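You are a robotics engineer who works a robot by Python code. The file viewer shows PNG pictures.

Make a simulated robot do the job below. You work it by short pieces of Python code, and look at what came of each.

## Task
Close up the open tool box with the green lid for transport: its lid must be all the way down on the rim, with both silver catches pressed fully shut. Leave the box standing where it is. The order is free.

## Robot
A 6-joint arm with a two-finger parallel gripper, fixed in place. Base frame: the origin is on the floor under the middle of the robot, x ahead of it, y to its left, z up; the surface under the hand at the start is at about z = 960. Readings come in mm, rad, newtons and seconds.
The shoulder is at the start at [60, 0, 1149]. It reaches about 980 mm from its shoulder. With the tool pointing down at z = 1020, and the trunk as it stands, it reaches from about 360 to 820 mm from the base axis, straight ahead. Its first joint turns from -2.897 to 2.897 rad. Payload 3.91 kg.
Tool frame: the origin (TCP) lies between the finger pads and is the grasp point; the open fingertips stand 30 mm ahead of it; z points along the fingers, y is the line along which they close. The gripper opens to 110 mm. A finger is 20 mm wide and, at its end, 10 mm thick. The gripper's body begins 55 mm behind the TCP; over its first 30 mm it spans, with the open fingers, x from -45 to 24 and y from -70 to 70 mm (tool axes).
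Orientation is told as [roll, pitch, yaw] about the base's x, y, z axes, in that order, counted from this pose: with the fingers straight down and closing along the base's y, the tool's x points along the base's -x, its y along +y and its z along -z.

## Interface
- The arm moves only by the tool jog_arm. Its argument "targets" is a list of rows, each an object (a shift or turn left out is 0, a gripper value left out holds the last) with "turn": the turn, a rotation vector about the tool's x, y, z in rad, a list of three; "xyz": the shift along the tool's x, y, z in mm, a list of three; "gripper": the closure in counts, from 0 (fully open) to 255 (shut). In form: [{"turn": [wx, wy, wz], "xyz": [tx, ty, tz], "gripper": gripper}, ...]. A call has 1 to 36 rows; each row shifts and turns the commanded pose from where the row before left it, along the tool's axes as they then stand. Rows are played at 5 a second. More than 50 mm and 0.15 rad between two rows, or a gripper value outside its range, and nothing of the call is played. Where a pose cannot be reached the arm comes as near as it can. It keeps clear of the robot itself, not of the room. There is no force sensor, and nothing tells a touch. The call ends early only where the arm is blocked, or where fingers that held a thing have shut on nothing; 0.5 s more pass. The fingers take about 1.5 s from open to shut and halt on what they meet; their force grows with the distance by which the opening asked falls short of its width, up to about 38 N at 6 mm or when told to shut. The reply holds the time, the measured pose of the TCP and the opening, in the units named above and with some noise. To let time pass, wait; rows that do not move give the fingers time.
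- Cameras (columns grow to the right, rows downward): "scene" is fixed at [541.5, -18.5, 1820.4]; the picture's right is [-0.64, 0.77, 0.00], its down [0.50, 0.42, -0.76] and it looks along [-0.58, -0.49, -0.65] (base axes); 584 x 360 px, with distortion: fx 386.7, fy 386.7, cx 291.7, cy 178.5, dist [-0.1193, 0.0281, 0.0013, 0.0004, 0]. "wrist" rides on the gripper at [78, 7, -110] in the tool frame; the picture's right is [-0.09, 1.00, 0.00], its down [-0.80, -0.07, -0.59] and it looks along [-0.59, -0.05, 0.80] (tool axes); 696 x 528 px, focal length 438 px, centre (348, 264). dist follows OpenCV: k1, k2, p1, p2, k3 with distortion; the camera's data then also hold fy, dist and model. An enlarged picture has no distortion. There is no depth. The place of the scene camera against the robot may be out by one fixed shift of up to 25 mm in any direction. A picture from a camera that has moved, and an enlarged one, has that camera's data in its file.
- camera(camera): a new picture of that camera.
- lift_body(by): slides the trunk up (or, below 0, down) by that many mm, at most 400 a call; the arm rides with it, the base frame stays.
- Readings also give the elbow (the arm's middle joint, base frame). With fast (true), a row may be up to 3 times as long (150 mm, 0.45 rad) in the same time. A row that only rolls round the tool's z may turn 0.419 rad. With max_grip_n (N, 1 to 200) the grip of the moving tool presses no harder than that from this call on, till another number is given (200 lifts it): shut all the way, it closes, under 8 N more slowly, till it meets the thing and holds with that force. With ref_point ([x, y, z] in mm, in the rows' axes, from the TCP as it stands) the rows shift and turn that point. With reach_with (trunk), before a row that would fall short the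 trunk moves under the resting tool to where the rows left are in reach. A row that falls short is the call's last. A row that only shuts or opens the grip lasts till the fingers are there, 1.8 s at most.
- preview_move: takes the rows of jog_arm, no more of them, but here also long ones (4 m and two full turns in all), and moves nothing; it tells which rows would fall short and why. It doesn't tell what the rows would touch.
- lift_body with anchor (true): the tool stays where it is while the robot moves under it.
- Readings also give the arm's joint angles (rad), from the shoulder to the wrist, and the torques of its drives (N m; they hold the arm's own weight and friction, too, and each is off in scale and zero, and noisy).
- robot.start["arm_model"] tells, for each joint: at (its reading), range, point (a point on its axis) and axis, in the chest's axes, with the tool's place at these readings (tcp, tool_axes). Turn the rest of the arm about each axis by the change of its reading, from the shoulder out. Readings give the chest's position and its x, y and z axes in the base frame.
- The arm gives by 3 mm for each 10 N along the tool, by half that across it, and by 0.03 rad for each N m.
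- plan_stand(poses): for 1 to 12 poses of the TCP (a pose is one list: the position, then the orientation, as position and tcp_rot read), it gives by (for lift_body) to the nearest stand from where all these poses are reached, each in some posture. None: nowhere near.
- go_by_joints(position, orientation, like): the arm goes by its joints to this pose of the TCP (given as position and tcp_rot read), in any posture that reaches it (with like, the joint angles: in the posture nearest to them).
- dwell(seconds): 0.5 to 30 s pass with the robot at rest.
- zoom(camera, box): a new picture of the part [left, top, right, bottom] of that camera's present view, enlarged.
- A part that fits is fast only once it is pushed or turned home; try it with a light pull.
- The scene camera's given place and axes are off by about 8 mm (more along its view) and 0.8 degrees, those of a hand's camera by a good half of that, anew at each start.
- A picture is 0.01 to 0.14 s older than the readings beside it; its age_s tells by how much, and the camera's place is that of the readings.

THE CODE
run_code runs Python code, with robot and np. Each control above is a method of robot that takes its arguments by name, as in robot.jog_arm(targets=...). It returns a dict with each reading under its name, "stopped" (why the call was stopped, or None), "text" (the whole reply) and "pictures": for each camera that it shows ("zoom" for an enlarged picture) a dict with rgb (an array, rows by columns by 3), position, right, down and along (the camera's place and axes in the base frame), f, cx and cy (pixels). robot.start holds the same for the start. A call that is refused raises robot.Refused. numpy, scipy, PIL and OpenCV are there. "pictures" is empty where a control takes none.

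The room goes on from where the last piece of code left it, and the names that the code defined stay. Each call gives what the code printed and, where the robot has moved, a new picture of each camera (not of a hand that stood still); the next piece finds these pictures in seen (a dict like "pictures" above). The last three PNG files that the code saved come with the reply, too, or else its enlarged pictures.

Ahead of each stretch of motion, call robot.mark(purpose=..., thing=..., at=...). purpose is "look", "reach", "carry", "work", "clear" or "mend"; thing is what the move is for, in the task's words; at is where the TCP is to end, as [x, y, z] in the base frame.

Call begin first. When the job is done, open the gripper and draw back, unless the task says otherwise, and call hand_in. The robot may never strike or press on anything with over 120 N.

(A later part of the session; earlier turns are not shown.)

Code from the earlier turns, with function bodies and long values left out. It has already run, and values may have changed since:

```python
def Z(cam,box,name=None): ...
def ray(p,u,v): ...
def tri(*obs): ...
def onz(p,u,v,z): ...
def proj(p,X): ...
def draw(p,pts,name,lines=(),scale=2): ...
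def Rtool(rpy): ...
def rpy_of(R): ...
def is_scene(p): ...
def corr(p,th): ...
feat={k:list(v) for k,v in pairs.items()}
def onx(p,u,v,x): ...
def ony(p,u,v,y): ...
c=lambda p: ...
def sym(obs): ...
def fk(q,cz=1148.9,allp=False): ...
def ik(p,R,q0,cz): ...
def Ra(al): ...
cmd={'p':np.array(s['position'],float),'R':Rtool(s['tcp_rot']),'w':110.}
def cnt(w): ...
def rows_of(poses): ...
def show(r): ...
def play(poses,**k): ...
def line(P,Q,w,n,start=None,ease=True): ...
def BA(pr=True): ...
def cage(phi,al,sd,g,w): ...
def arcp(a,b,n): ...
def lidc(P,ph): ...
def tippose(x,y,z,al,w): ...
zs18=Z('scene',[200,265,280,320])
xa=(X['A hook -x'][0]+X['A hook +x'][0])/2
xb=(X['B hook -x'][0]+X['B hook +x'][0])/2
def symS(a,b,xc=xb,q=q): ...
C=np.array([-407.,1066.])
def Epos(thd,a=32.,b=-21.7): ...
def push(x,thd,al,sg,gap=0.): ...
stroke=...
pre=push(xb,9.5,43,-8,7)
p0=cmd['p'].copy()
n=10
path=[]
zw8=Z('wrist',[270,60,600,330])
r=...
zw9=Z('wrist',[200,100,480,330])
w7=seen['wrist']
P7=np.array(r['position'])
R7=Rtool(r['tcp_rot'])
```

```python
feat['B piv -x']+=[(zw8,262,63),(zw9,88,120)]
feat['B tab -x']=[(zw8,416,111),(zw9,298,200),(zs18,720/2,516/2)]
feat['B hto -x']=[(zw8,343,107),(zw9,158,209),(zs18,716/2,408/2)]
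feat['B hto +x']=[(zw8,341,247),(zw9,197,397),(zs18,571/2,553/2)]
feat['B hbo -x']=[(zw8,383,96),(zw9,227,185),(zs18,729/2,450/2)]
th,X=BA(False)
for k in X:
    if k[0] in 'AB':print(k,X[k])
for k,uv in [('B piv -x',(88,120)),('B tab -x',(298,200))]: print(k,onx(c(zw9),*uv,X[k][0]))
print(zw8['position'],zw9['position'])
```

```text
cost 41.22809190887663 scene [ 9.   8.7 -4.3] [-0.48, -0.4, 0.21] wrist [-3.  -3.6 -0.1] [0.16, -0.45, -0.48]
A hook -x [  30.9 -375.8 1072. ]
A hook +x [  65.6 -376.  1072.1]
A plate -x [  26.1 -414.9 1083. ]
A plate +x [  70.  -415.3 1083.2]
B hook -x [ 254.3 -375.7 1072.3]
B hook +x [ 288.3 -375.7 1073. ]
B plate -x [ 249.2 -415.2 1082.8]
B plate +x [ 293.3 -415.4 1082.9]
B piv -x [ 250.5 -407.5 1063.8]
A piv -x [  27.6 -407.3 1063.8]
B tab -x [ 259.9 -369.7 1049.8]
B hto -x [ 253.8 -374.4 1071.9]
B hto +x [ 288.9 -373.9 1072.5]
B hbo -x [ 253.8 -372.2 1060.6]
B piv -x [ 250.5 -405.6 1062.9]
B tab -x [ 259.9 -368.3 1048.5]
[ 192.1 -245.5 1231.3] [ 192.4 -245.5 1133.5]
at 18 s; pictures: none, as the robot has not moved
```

```python
C=np.array([-407.3,1064.]);xb=271.3;xa=48.3
stroke=[(9.5,43,2,5),(9.5,43,14,4.5),(12,43,19,3),(19,43.5,18,1.5),(28,45,16.5,0),(38,49,15,0),(49,55,13.5,0),(59,62,12.5,0),(68,68,12,0),(75,73,12,0),(80,75,12,0)]
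ps=[push(xb,*st) for st in stroke]
robot.mark(purpose='work',thing='first silver catch',at=push(xb,90,75,12,0)[0].tolist())
r=play(ps)
zs23=Z('scene',[195,260,305,345])
zw11=Z('wrist',[200,100,480,330])
```

```text
stopped None pos [272.0, -367.8, 1106.6] rot [-0.264, 0.0, 0.001] w 0.0 | cmd [ 271.3 -366.4 1104.6] [-0.262, 0.0, 0.0]
 q [0.976, -0.07, 0.0, 1.878, -0.162, 1.119, -0.922] tau [-0.12, -8.86, -0.07, -8.95, -0.26, -0.34, 0.04] chest [-0.8, 0.3, 951.5]
at 20 s; pictures: scene, wrist, 055_zoom.png, 056_zoom.png
```

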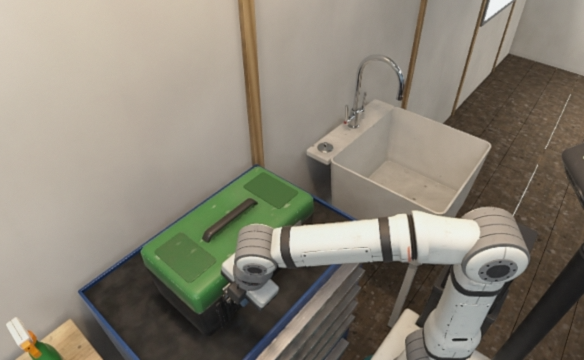

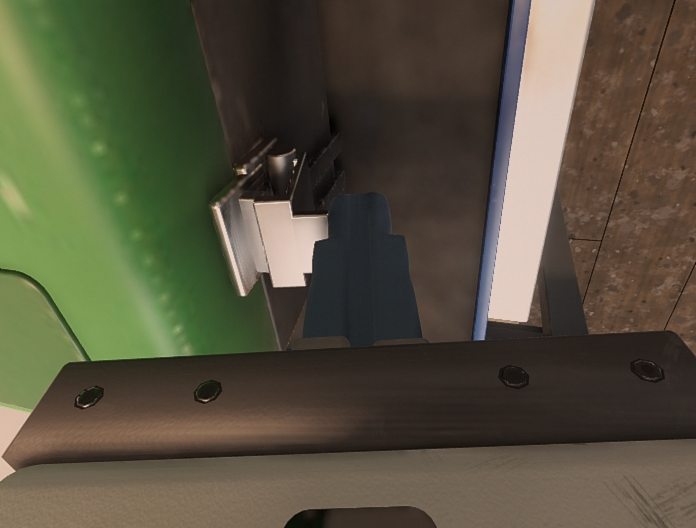

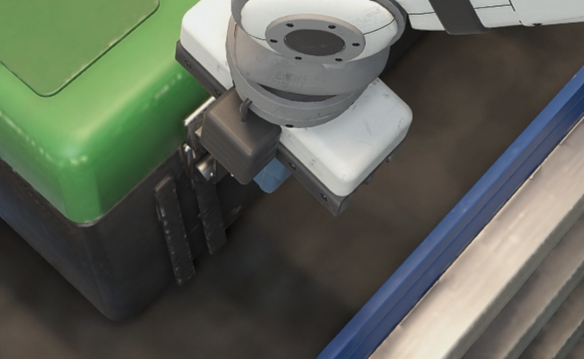

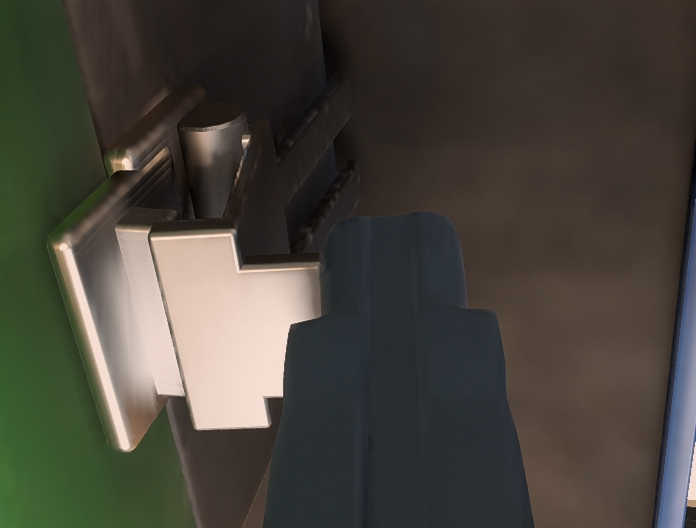

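```python
def cang(p,piv,hk,xc):
    a=onx(c(p),*piv,xc-21);b=onx(c(p),*hk,xc-17.4);d=(b-a)[1:]
    print('pivot',a,'hook',b,'len',np.linalg.norm(d).round(1),'angle',(np.degrees(np.arctan2(d[1],d[0]))-2).round(1))
cang(zw11,(211,116),(152,236),xb)
print('bar inner',onx(c(zw11),117,226,xb-15.5),'keeper top',onx(c(zw11),62,245,xb-19))
def shift(d,n=1):
    return [(cmd['p']+np.array(d,float)*i/n,cmd['R'],cmd['w']) for i in range(1,n+1)]
r=play(shift([0,-4.5,1],3))
zw12=Z('wrist',[200,100,480,330])
zs24=Z('scene',[195,260,305,345])
```

```text
pivot [ 250.3 -407.6 1064. ] hook [ 253.9 -403.  1097.7] len 34.0 angle 80.3
bar inner [ 255.8 -411.8 1092.2] keeper top [ 252.3 -413.  1104.3]
stopped None pos [272.3, -371.5, 1105.7] rot [-0.264, 0.0, 0.001] w 0.0 | cmd [ 271.3 -370.9 1105.6] [-0.262, 0.0, 0.0]
 q [0.983, -0.065, 0.0, 1.871, -0.162, 1.119, -0.927] tau [-0.06, -8.75, 0.18, -9.14, -0.16, -0.22, 0.0] chest [-0.8, 0.3, 951.5]
at 21 s; pictures: scene, wrist, 059_zoom.png, 060_zoom.png
```

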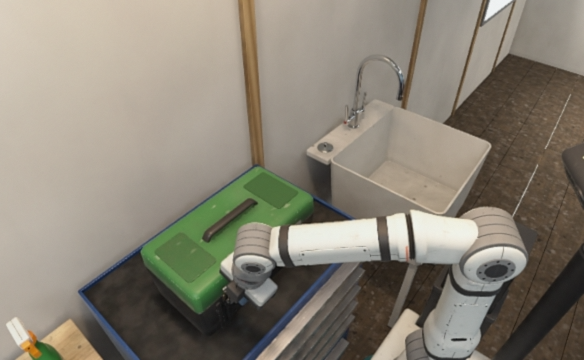

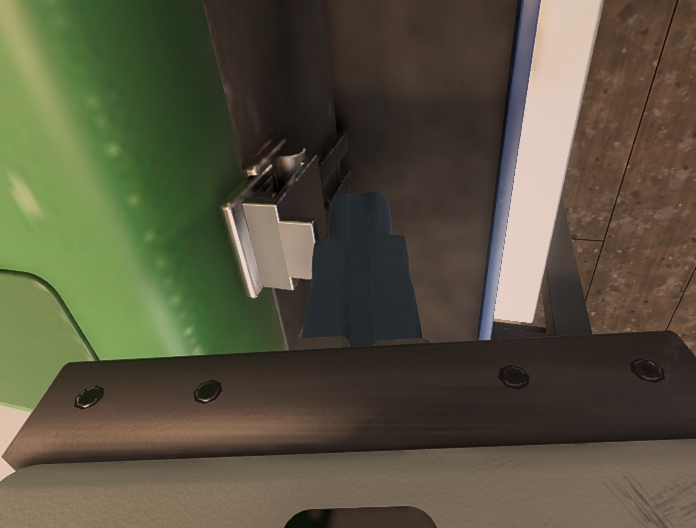

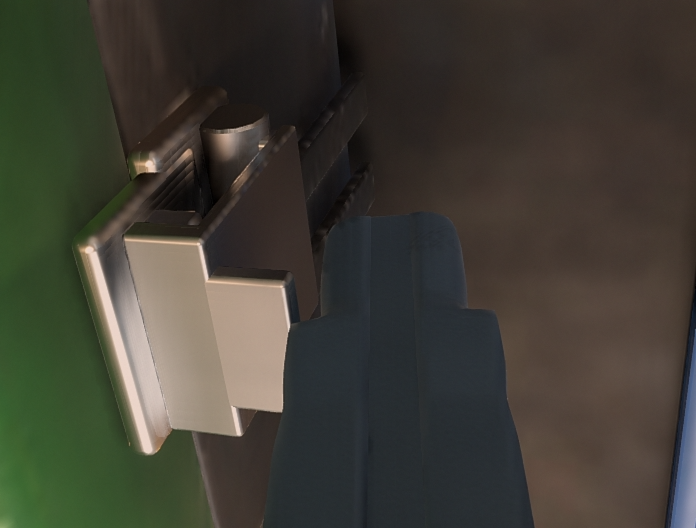

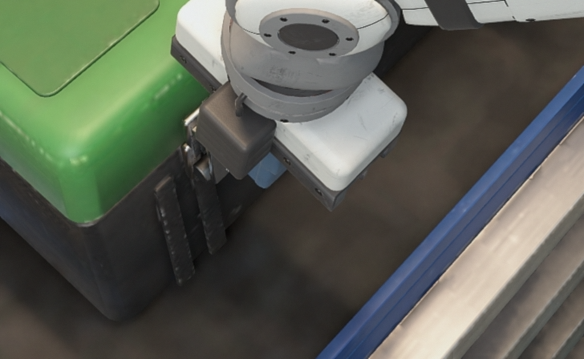

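```python
cang(zw12,(234,117),(126,238),xb)
print('keeper top',onx(c(zw12),88,247,xb-19),'hook outer',onx(c(zw12),202,240,xb-17.4),'tab top',onx(c(zw12),286,283,xb-11.8),'tab low',onx(c(zw12),293,271,xb-11.8))
P=np.array(r['position']);R=Rtool(r['tcp_rot'])
print('tab in tool',R.T@(onx(c(zw12),293,271,xb-11.8)-P))
print('before',R.T@(onx(c(zw11),321,255,xb-11.8)-[272.0, -367.8, 1106.6]))
zw13=Z('wrist',[215,165,325,305])
```

```text
pivot [ 250.3 -407.2 1064.8] hook [ 253.9 -410.2 1099.3] len 34.6 angle 93.0
keeper top [ 252.3 -412.6 1105.1] hook outer [ 253.9 -399.  1098.5] tab top [ 259.5 -387.3 1099. ] tab low [ 259.5 -387.4 1095.8]
tab in tool [ 12.8 -12.8  13.7]
before [12.5 -8.7 19.1]
at 21 s; pictures: 062_zoom.png
```

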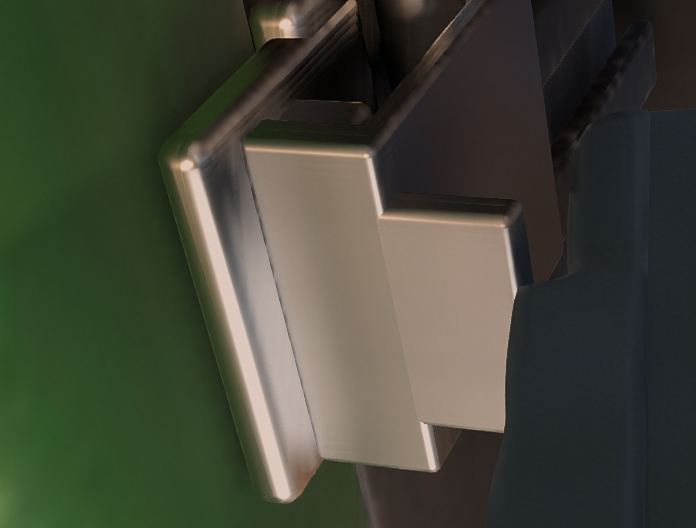

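```python
r=play(shift([0,-5.5,0],2))
zw14=Z('wrist',[200,100,480,330])
zs25=Z('scene',[195,260,305,345])
```

```text
stopped None pos [271.2, -375.3, 1106.4] rot [-0.264, 0.0, 0.001] w 0.0 | cmd [ 271.3 -376.4 1105.6] [-0.262, 0.0, 0.0]
 q [0.99, -0.052, 0.0, 1.859, -0.161, 1.117, -0.934] tau [0.87, -8.55, 0.07, -9.67, -0.42, -0.69, -0.02] chest [-0.7, 0.7, 951.5]
at 22 s; pictures: scene, wrist, 064_zoom.png, 065_zoom.png
```

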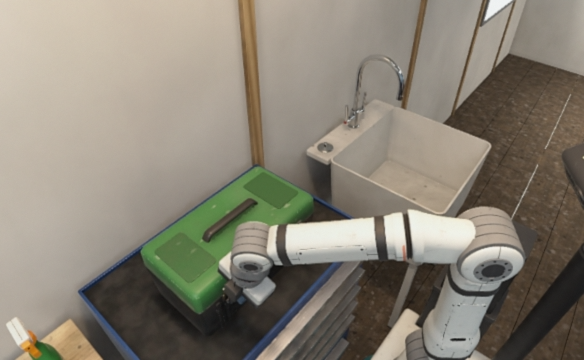

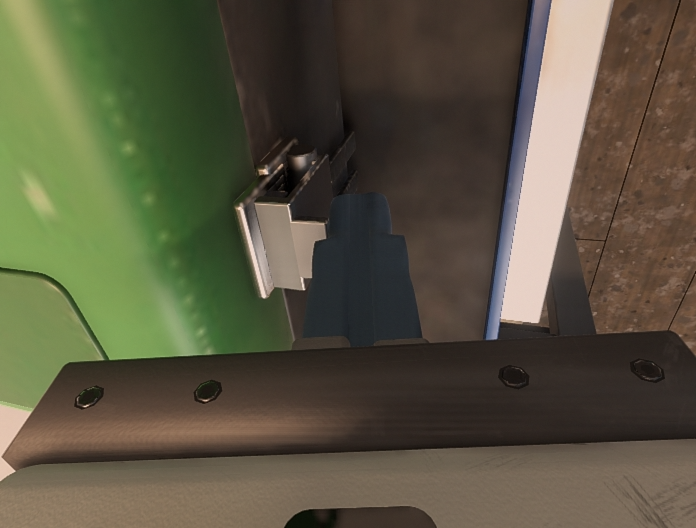

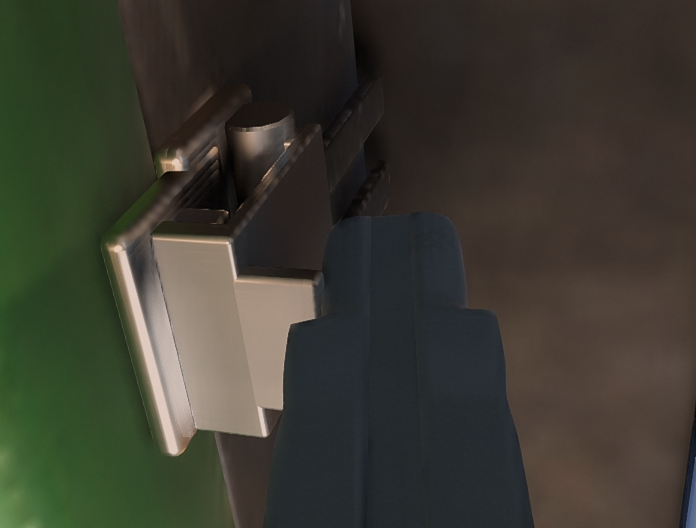

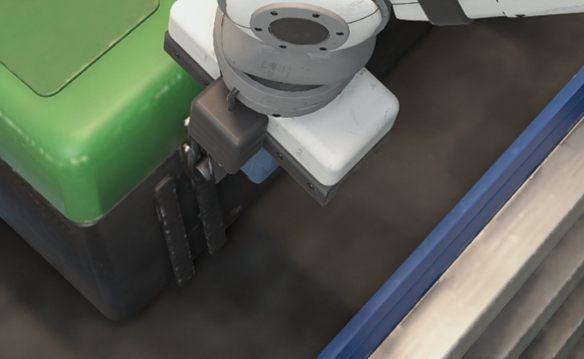

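```python
preA=push(xa,9.5,43,-8,7)
p0=cmd['p'].copy();path=[];n=11
for i in range(1,n+1):
    t=i/n;tx=max(0,(t-0.08)/0.92);sx=tx*tx*(3-2*tx);ty=min(1,t*1.7);sy=0.6*(1-(1-ty)**2)+0.4*ty*ty*(3-2*ty);sz=t*t*(3-2*t)
    path.append((np.array([p0[0]+(xa-p0[0])*sx,p0[1]+(preA[0][1]-p0[1])*sy,p0[2]+(preA[0][2]-p0[2])*sz]),Ra(75-32*sz),0))
q=np.array(r['joint angles'])
for P,R,_ in path:
    q,e=ik(P,R,q,951.5);print(P,'U',P+R@[0,-10,30],q.round(2).tolist())
psA=[push(xa,*st) for st in stroke]
pv=robot.preview_move(targets=rows_of(path+psA));print(pv['text'])
if 'every row' in pv['text']:
    robot.mark(purpose='reach',thing='second silver catch',at=preA[0].tolist())
    r=play(path)
    zw15=Z('wrist',[200,100,480,330])
    zs26=Z('scene',[200,265,280,320])
```

```text
[ 271.2 -367.5 1104.6] U [ 271.2 -385.2 1078.4] [0.98, -0.07, -0.0, 1.89, -0.17, 1.11, -0.92]
[ 263.7 -358.1 1101.7] U [ 263.7 -376.8 1076.2] [0.97, -0.12, 0.0, 1.94, -0.2, 1.07, -0.89]
[ 246.  -349.  1097.6] U [ 246.  -369.  1073.1] [0.98, -0.18, 0.0, 2.02, -0.24, 1.01, -0.88]
[ 220.8 -341.  1092.4] U [ 220.8 -362.6 1069.3] [1.01, -0.25, 0.0, 2.11, -0.28, 0.93, -0.88]
[ 190.5 -334.9 1086.6] U [ 190.5 -358.1 1065.1] [1.07, -0.33, 0.0, 2.21, -0.32, 0.84, -0.9]
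[ 157.8 -331.5 1080.6] U [ 157.8 -356.3 1061. ] [1.15, -0.4, 0.0, 2.3, -0.34, 0.74, -0.96]
[ 125.3 -331.1 1074.8] U [ 125.3 -357.3 1057.1] [1.27, -0.46, 0.0, 2.38, -0.32, 0.62, -1.06]
[  95.5 -331.1 1069.7] U [  95.5 -358.4 1053.7] [1.39, -0.5, 0.0, 2.44, -0.24, 0.51, -1.22]
[  71.  -331.1 1065.5] U [  71.  -359.2 1050.9] [1.51, -0.53, 0.0, 2.48, -0.1, 0.42, -1.44]
[  54.4 -331.1 1062.7] U [  54.4 -359.7 1049.1] [1.6, -0.54, 0.0, 2.51, 0.06, 0.36, -1.65]
[  48.3 -331.1 1061.6] U [  48.3 -359.9 1048.5] [1.64, -0.54, 0.0, 2.52, 0.14, 0.34, -1.75]
would fall short: row 7, 8, 9, 10, 11 (row 7: the arm would meet the robot's body; short by 34.0 mm and 0.07 rad; another posture of the arm reaches the last pose; with reach_with the robot looks for a place from which the rows are in reach)
at 22 s; pictures: scene, wrist
```

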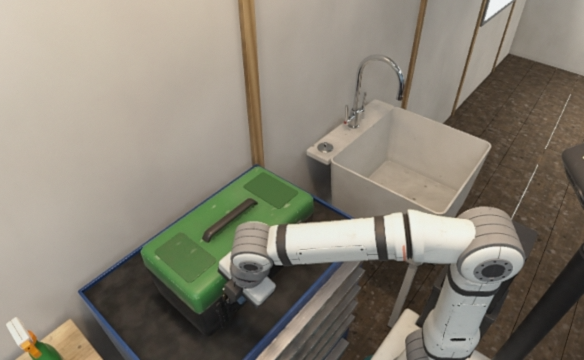

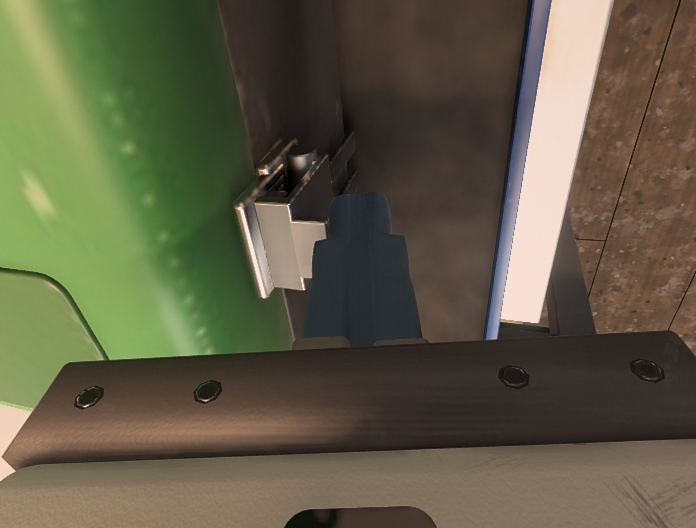

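```python
def mkpath(preA,al,n=11,pw=1.0):
    p0=cmd['p'].copy();path=[]
    for i in range(1,n+1):
        t=i/n;tx=max(0,(t-0.08)/0.92);sx=tx*tx*(3-2*tx);ty=min(1,t*2.5);sy=0.6*(1-(1-ty)**2)+0.4*ty*ty*(3-2*ty);tz=min(1,t*1.25);sz=tz*tz*(3-2*tz);sa=(t*t*(3-2*t))**pw
        path.append((np.array([p0[0]+(xa-p0[0])*sx,p0[1]+(preA[0][1]-p0[1])*sy,p0[2]+(preA[0][2]-p0[2])*sz]),Ra(75-(75-al)*sa),0))
    return path
for al,sg,gp in [(43,2,8),(43,10,8),(43,15,8),(47,0,8),(47,8,8),(47,15,8),(52,0,8),(52,10,8)]:
    preA=push(xa,9.5,al,sg,gp);path=mkpath(preA,al)
    st=[(a,max(b,al),cc,d) for a,b,cc,d in stroke[1:]]
    pv=robot.preview_move(targets=rows_of(path+[push(xa,*k) for k in st]));print(al,sg,gp,preA[0],pv['text'][:150])
```

```text
43 2 8 [  48.3 -337.7 1054.1] every row is in reach
43 10 8 [  48.3 -343.6 1048.6] every row is in reach
43 15 8 [  48.3 -347.2 1045.2] every row is in reach
47 0 8 [  48.3 -336.9 1057.8] every row is in reach
47 8 8 [  48.3 -342.3 1052. ] every row is in reach
47 15 8 [  48.3 -347.1 1046.9] every row is in reach
52 0 8 [  48.3 -337.8 1060.7] every row is in reach
52 10 8 [  48.3 -344.  1052.8] every row is in reach
at 22 s; pictures: scene, wrist
```

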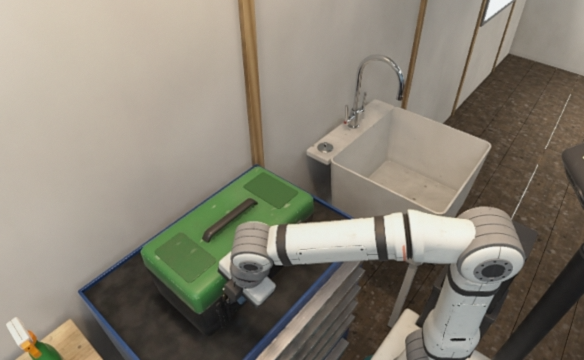

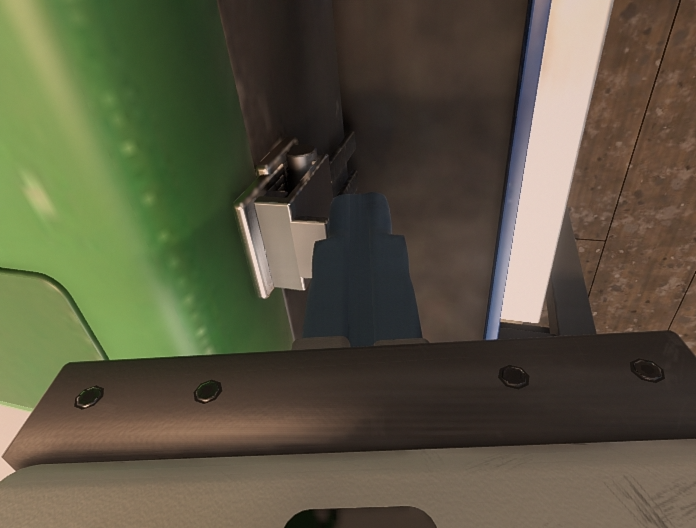

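```python
preA=push(xa,9.5,44,12,9);path=mkpath(preA,44)
pv=robot.preview_move(targets=rows_of(path));print(pv['text'])
if 'every row' in pv['text']:
    robot.mark(purpose='reach',thing='second silver catch',at=preA[0].tolist())
    r=play(path)
    zw15=Z('wrist',[200,100,480,330])
    zs26=Z('scene',[200,265,280,320])
```

```text
every row is in reach
stopped None pos [49.8, -344.4, 1047.6] rot [-0.807, 0.001, -0.002] w 0.0 | cmd [  48.3 -344.3 1047. ] [-0.803, 0.0, 0.0]
 q [1.625, -0.476, 0.0, 2.522, 0.134, 0.293, -1.737] tau [-0.07, 0.09, -0.13, -9.06, 0.06, -0.9, 0.05] chest [-0.9, 0.3, 951.5]
at 25 s; pictures: scene, wrist, 080_zoom.png, 081_zoom.png
```

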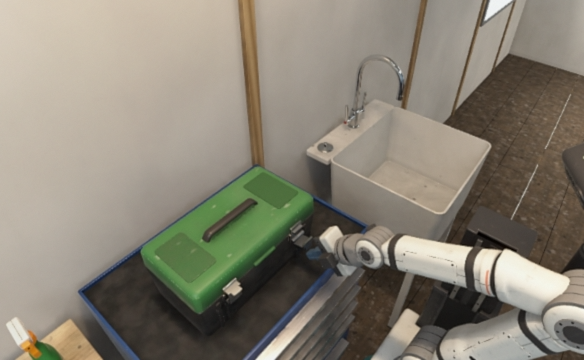

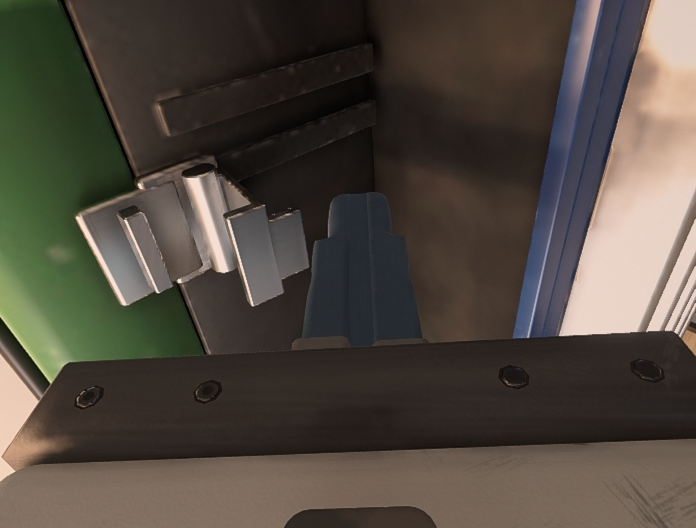

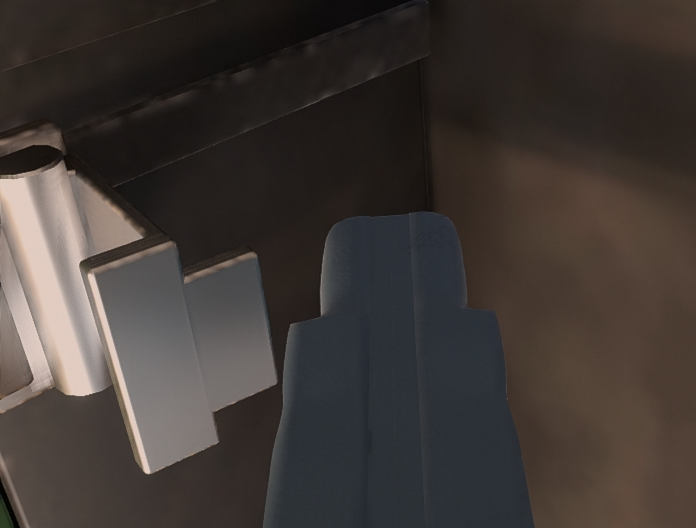

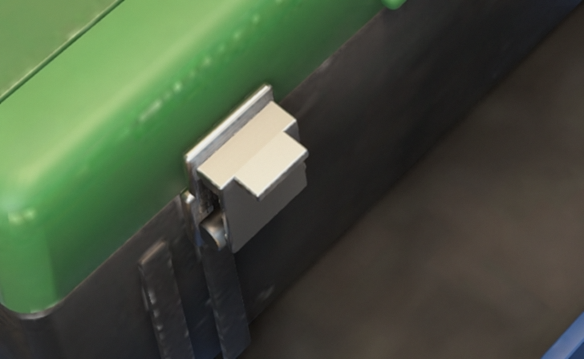

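```python
pa=onx(c(zw15),27,161,xa-21);ta=onx(c(zw15),257,254,xa-11.8);print(pa,ta)
stA=[(9.5,44,17,5),(18,44,18,1.5),(28,45.5,16.5,0),(38,49,15,0),(49,55,13.5,0),(59,62,12.5,0),(68,68,12,0),(75,73,12,0),(80,75,12,0)]
psA=[push(xa,*st) for st in stA]
e=psA[-1]
psA+=[(e[0]+d,e[1],0) for d in ([0,-3,0.7],[0,-5.5,1],[0,-8,1],[0,-10,1])]
pv=robot.preview_move(targets=rows_of(psA));print(pv['text'])
if 'every row' in pv['text'] and np.linalg.norm(pa[1:]-C)<4:
    robot.mark(purpose='work',thing='second silver catch',at=psA[-1][0].tolist())
    r=play(psA)
    zw16=Z('wrist',[200,100,480,330])
    zs27=Z('scene',[265,205,345,260])
```

```text
[  27.3 -409.6 1061.1] [  36.5 -371.7 1047.2]
every row is in reach
stopped None pos [48.0, -376.1, 1105.8] rot [-0.264, -0.001, -0.003] w 0.0 | cmd [  48.3 -376.4 1105.6] [-0.262, 0.0, 0.0]
 q [1.606, -0.209, 0.0, 2.009, 0.01, 1.077, -1.609] tau [0.4, -4.88, -0.13, -10.48, 0.08, -0.88, -0.03] chest [-0.8, 0.7, 951.5]
at 28 s; pictures: scene, wrist, 085_zoom.png, 086_zoom.png
```

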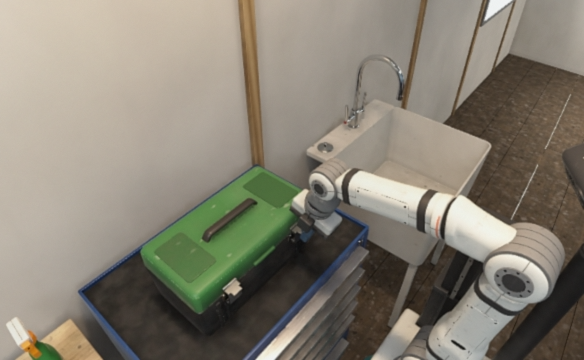

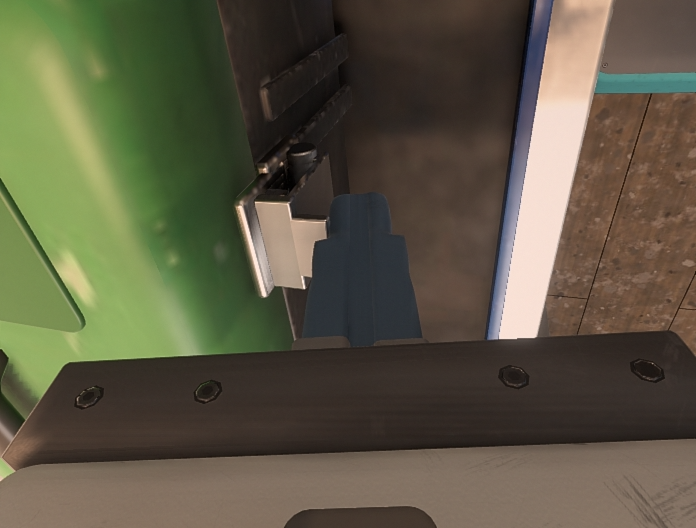

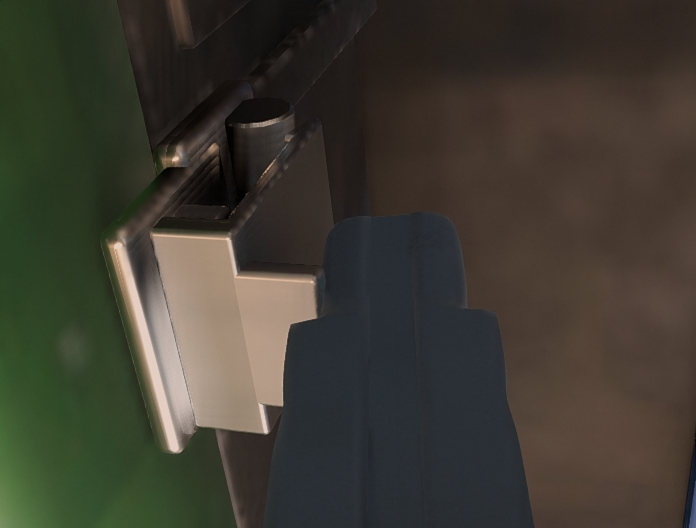

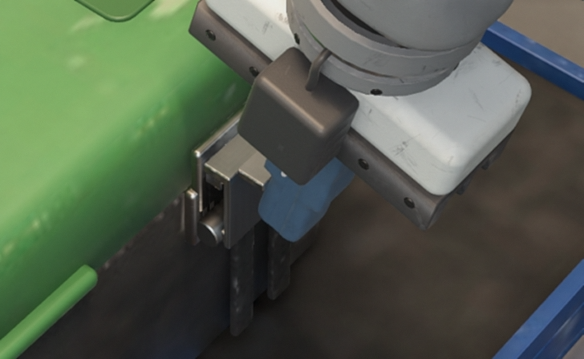

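```python
p0=cmd['p'].copy()
ret=[(p0+[0,dy,dz],Ra(al),w) for dy,dz,al,w in [(7,2,75,0),(15,15,75,0),(21,40,76,0),(24,72,78,10),(25,105,80,40),(25,135,82,70),(25,160,84,100),(25,175,85,110),(25,180,85,110)]]
pv=robot.preview_move(targets=rows_of(ret));print(pv['text'])
if 'every row' in pv['text']:
    robot.mark(purpose='clear',thing='tool box',at=ret[-1][0].tolist())
    r=play(ret)
    zs28=Z('scene',[265,205,345,260])
    zs29=Z('scene',[130,165,330,345])
    zw17=Z('wrist',[150,0,550,350])
```

```text
every row is in reach
stopped None pos [50.5, -351.3, 1284.5] rot [-0.093, -0.001, -0.001] w 109.9 | cmd [  48.3 -351.4 1285.6] [-0.087, 0.0, 0.0]
 q [1.604, -0.129, 0.0, 1.431, 0.003, 1.747, -1.6] tau [0.05, -6.32, 0.07, -8.19, 0.06, -0.15, 0.02] chest [-0.9, 0.3, 951.5]
at 31 s; pictures: scene, wrist, 090_zoom.png, 091_zoom.png, 092_zoom.png
```

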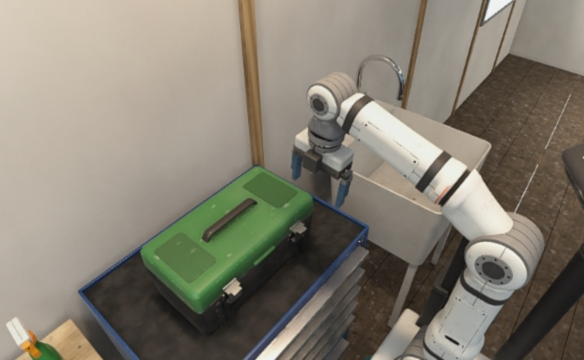

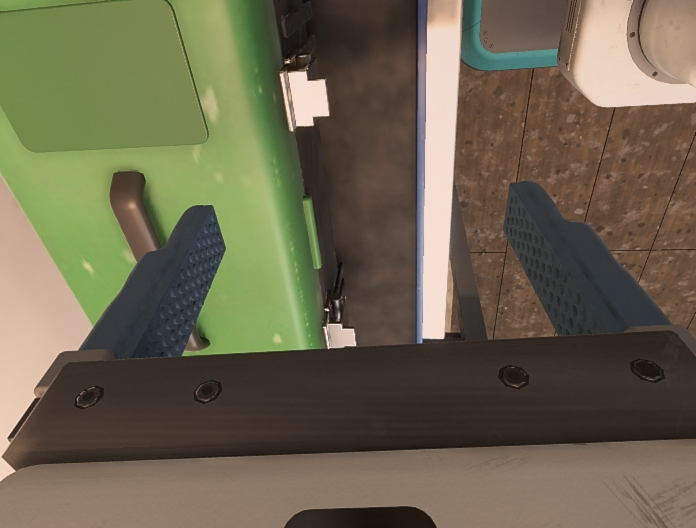

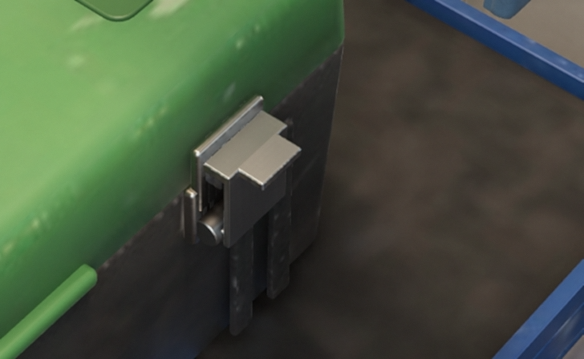

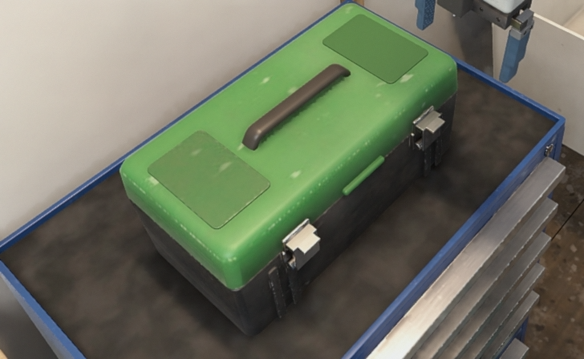

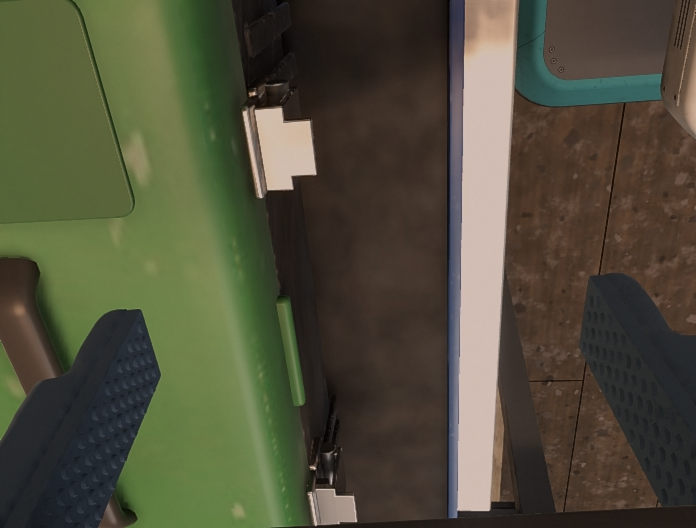

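Request:
hand_in()

```text
Handed in.
```

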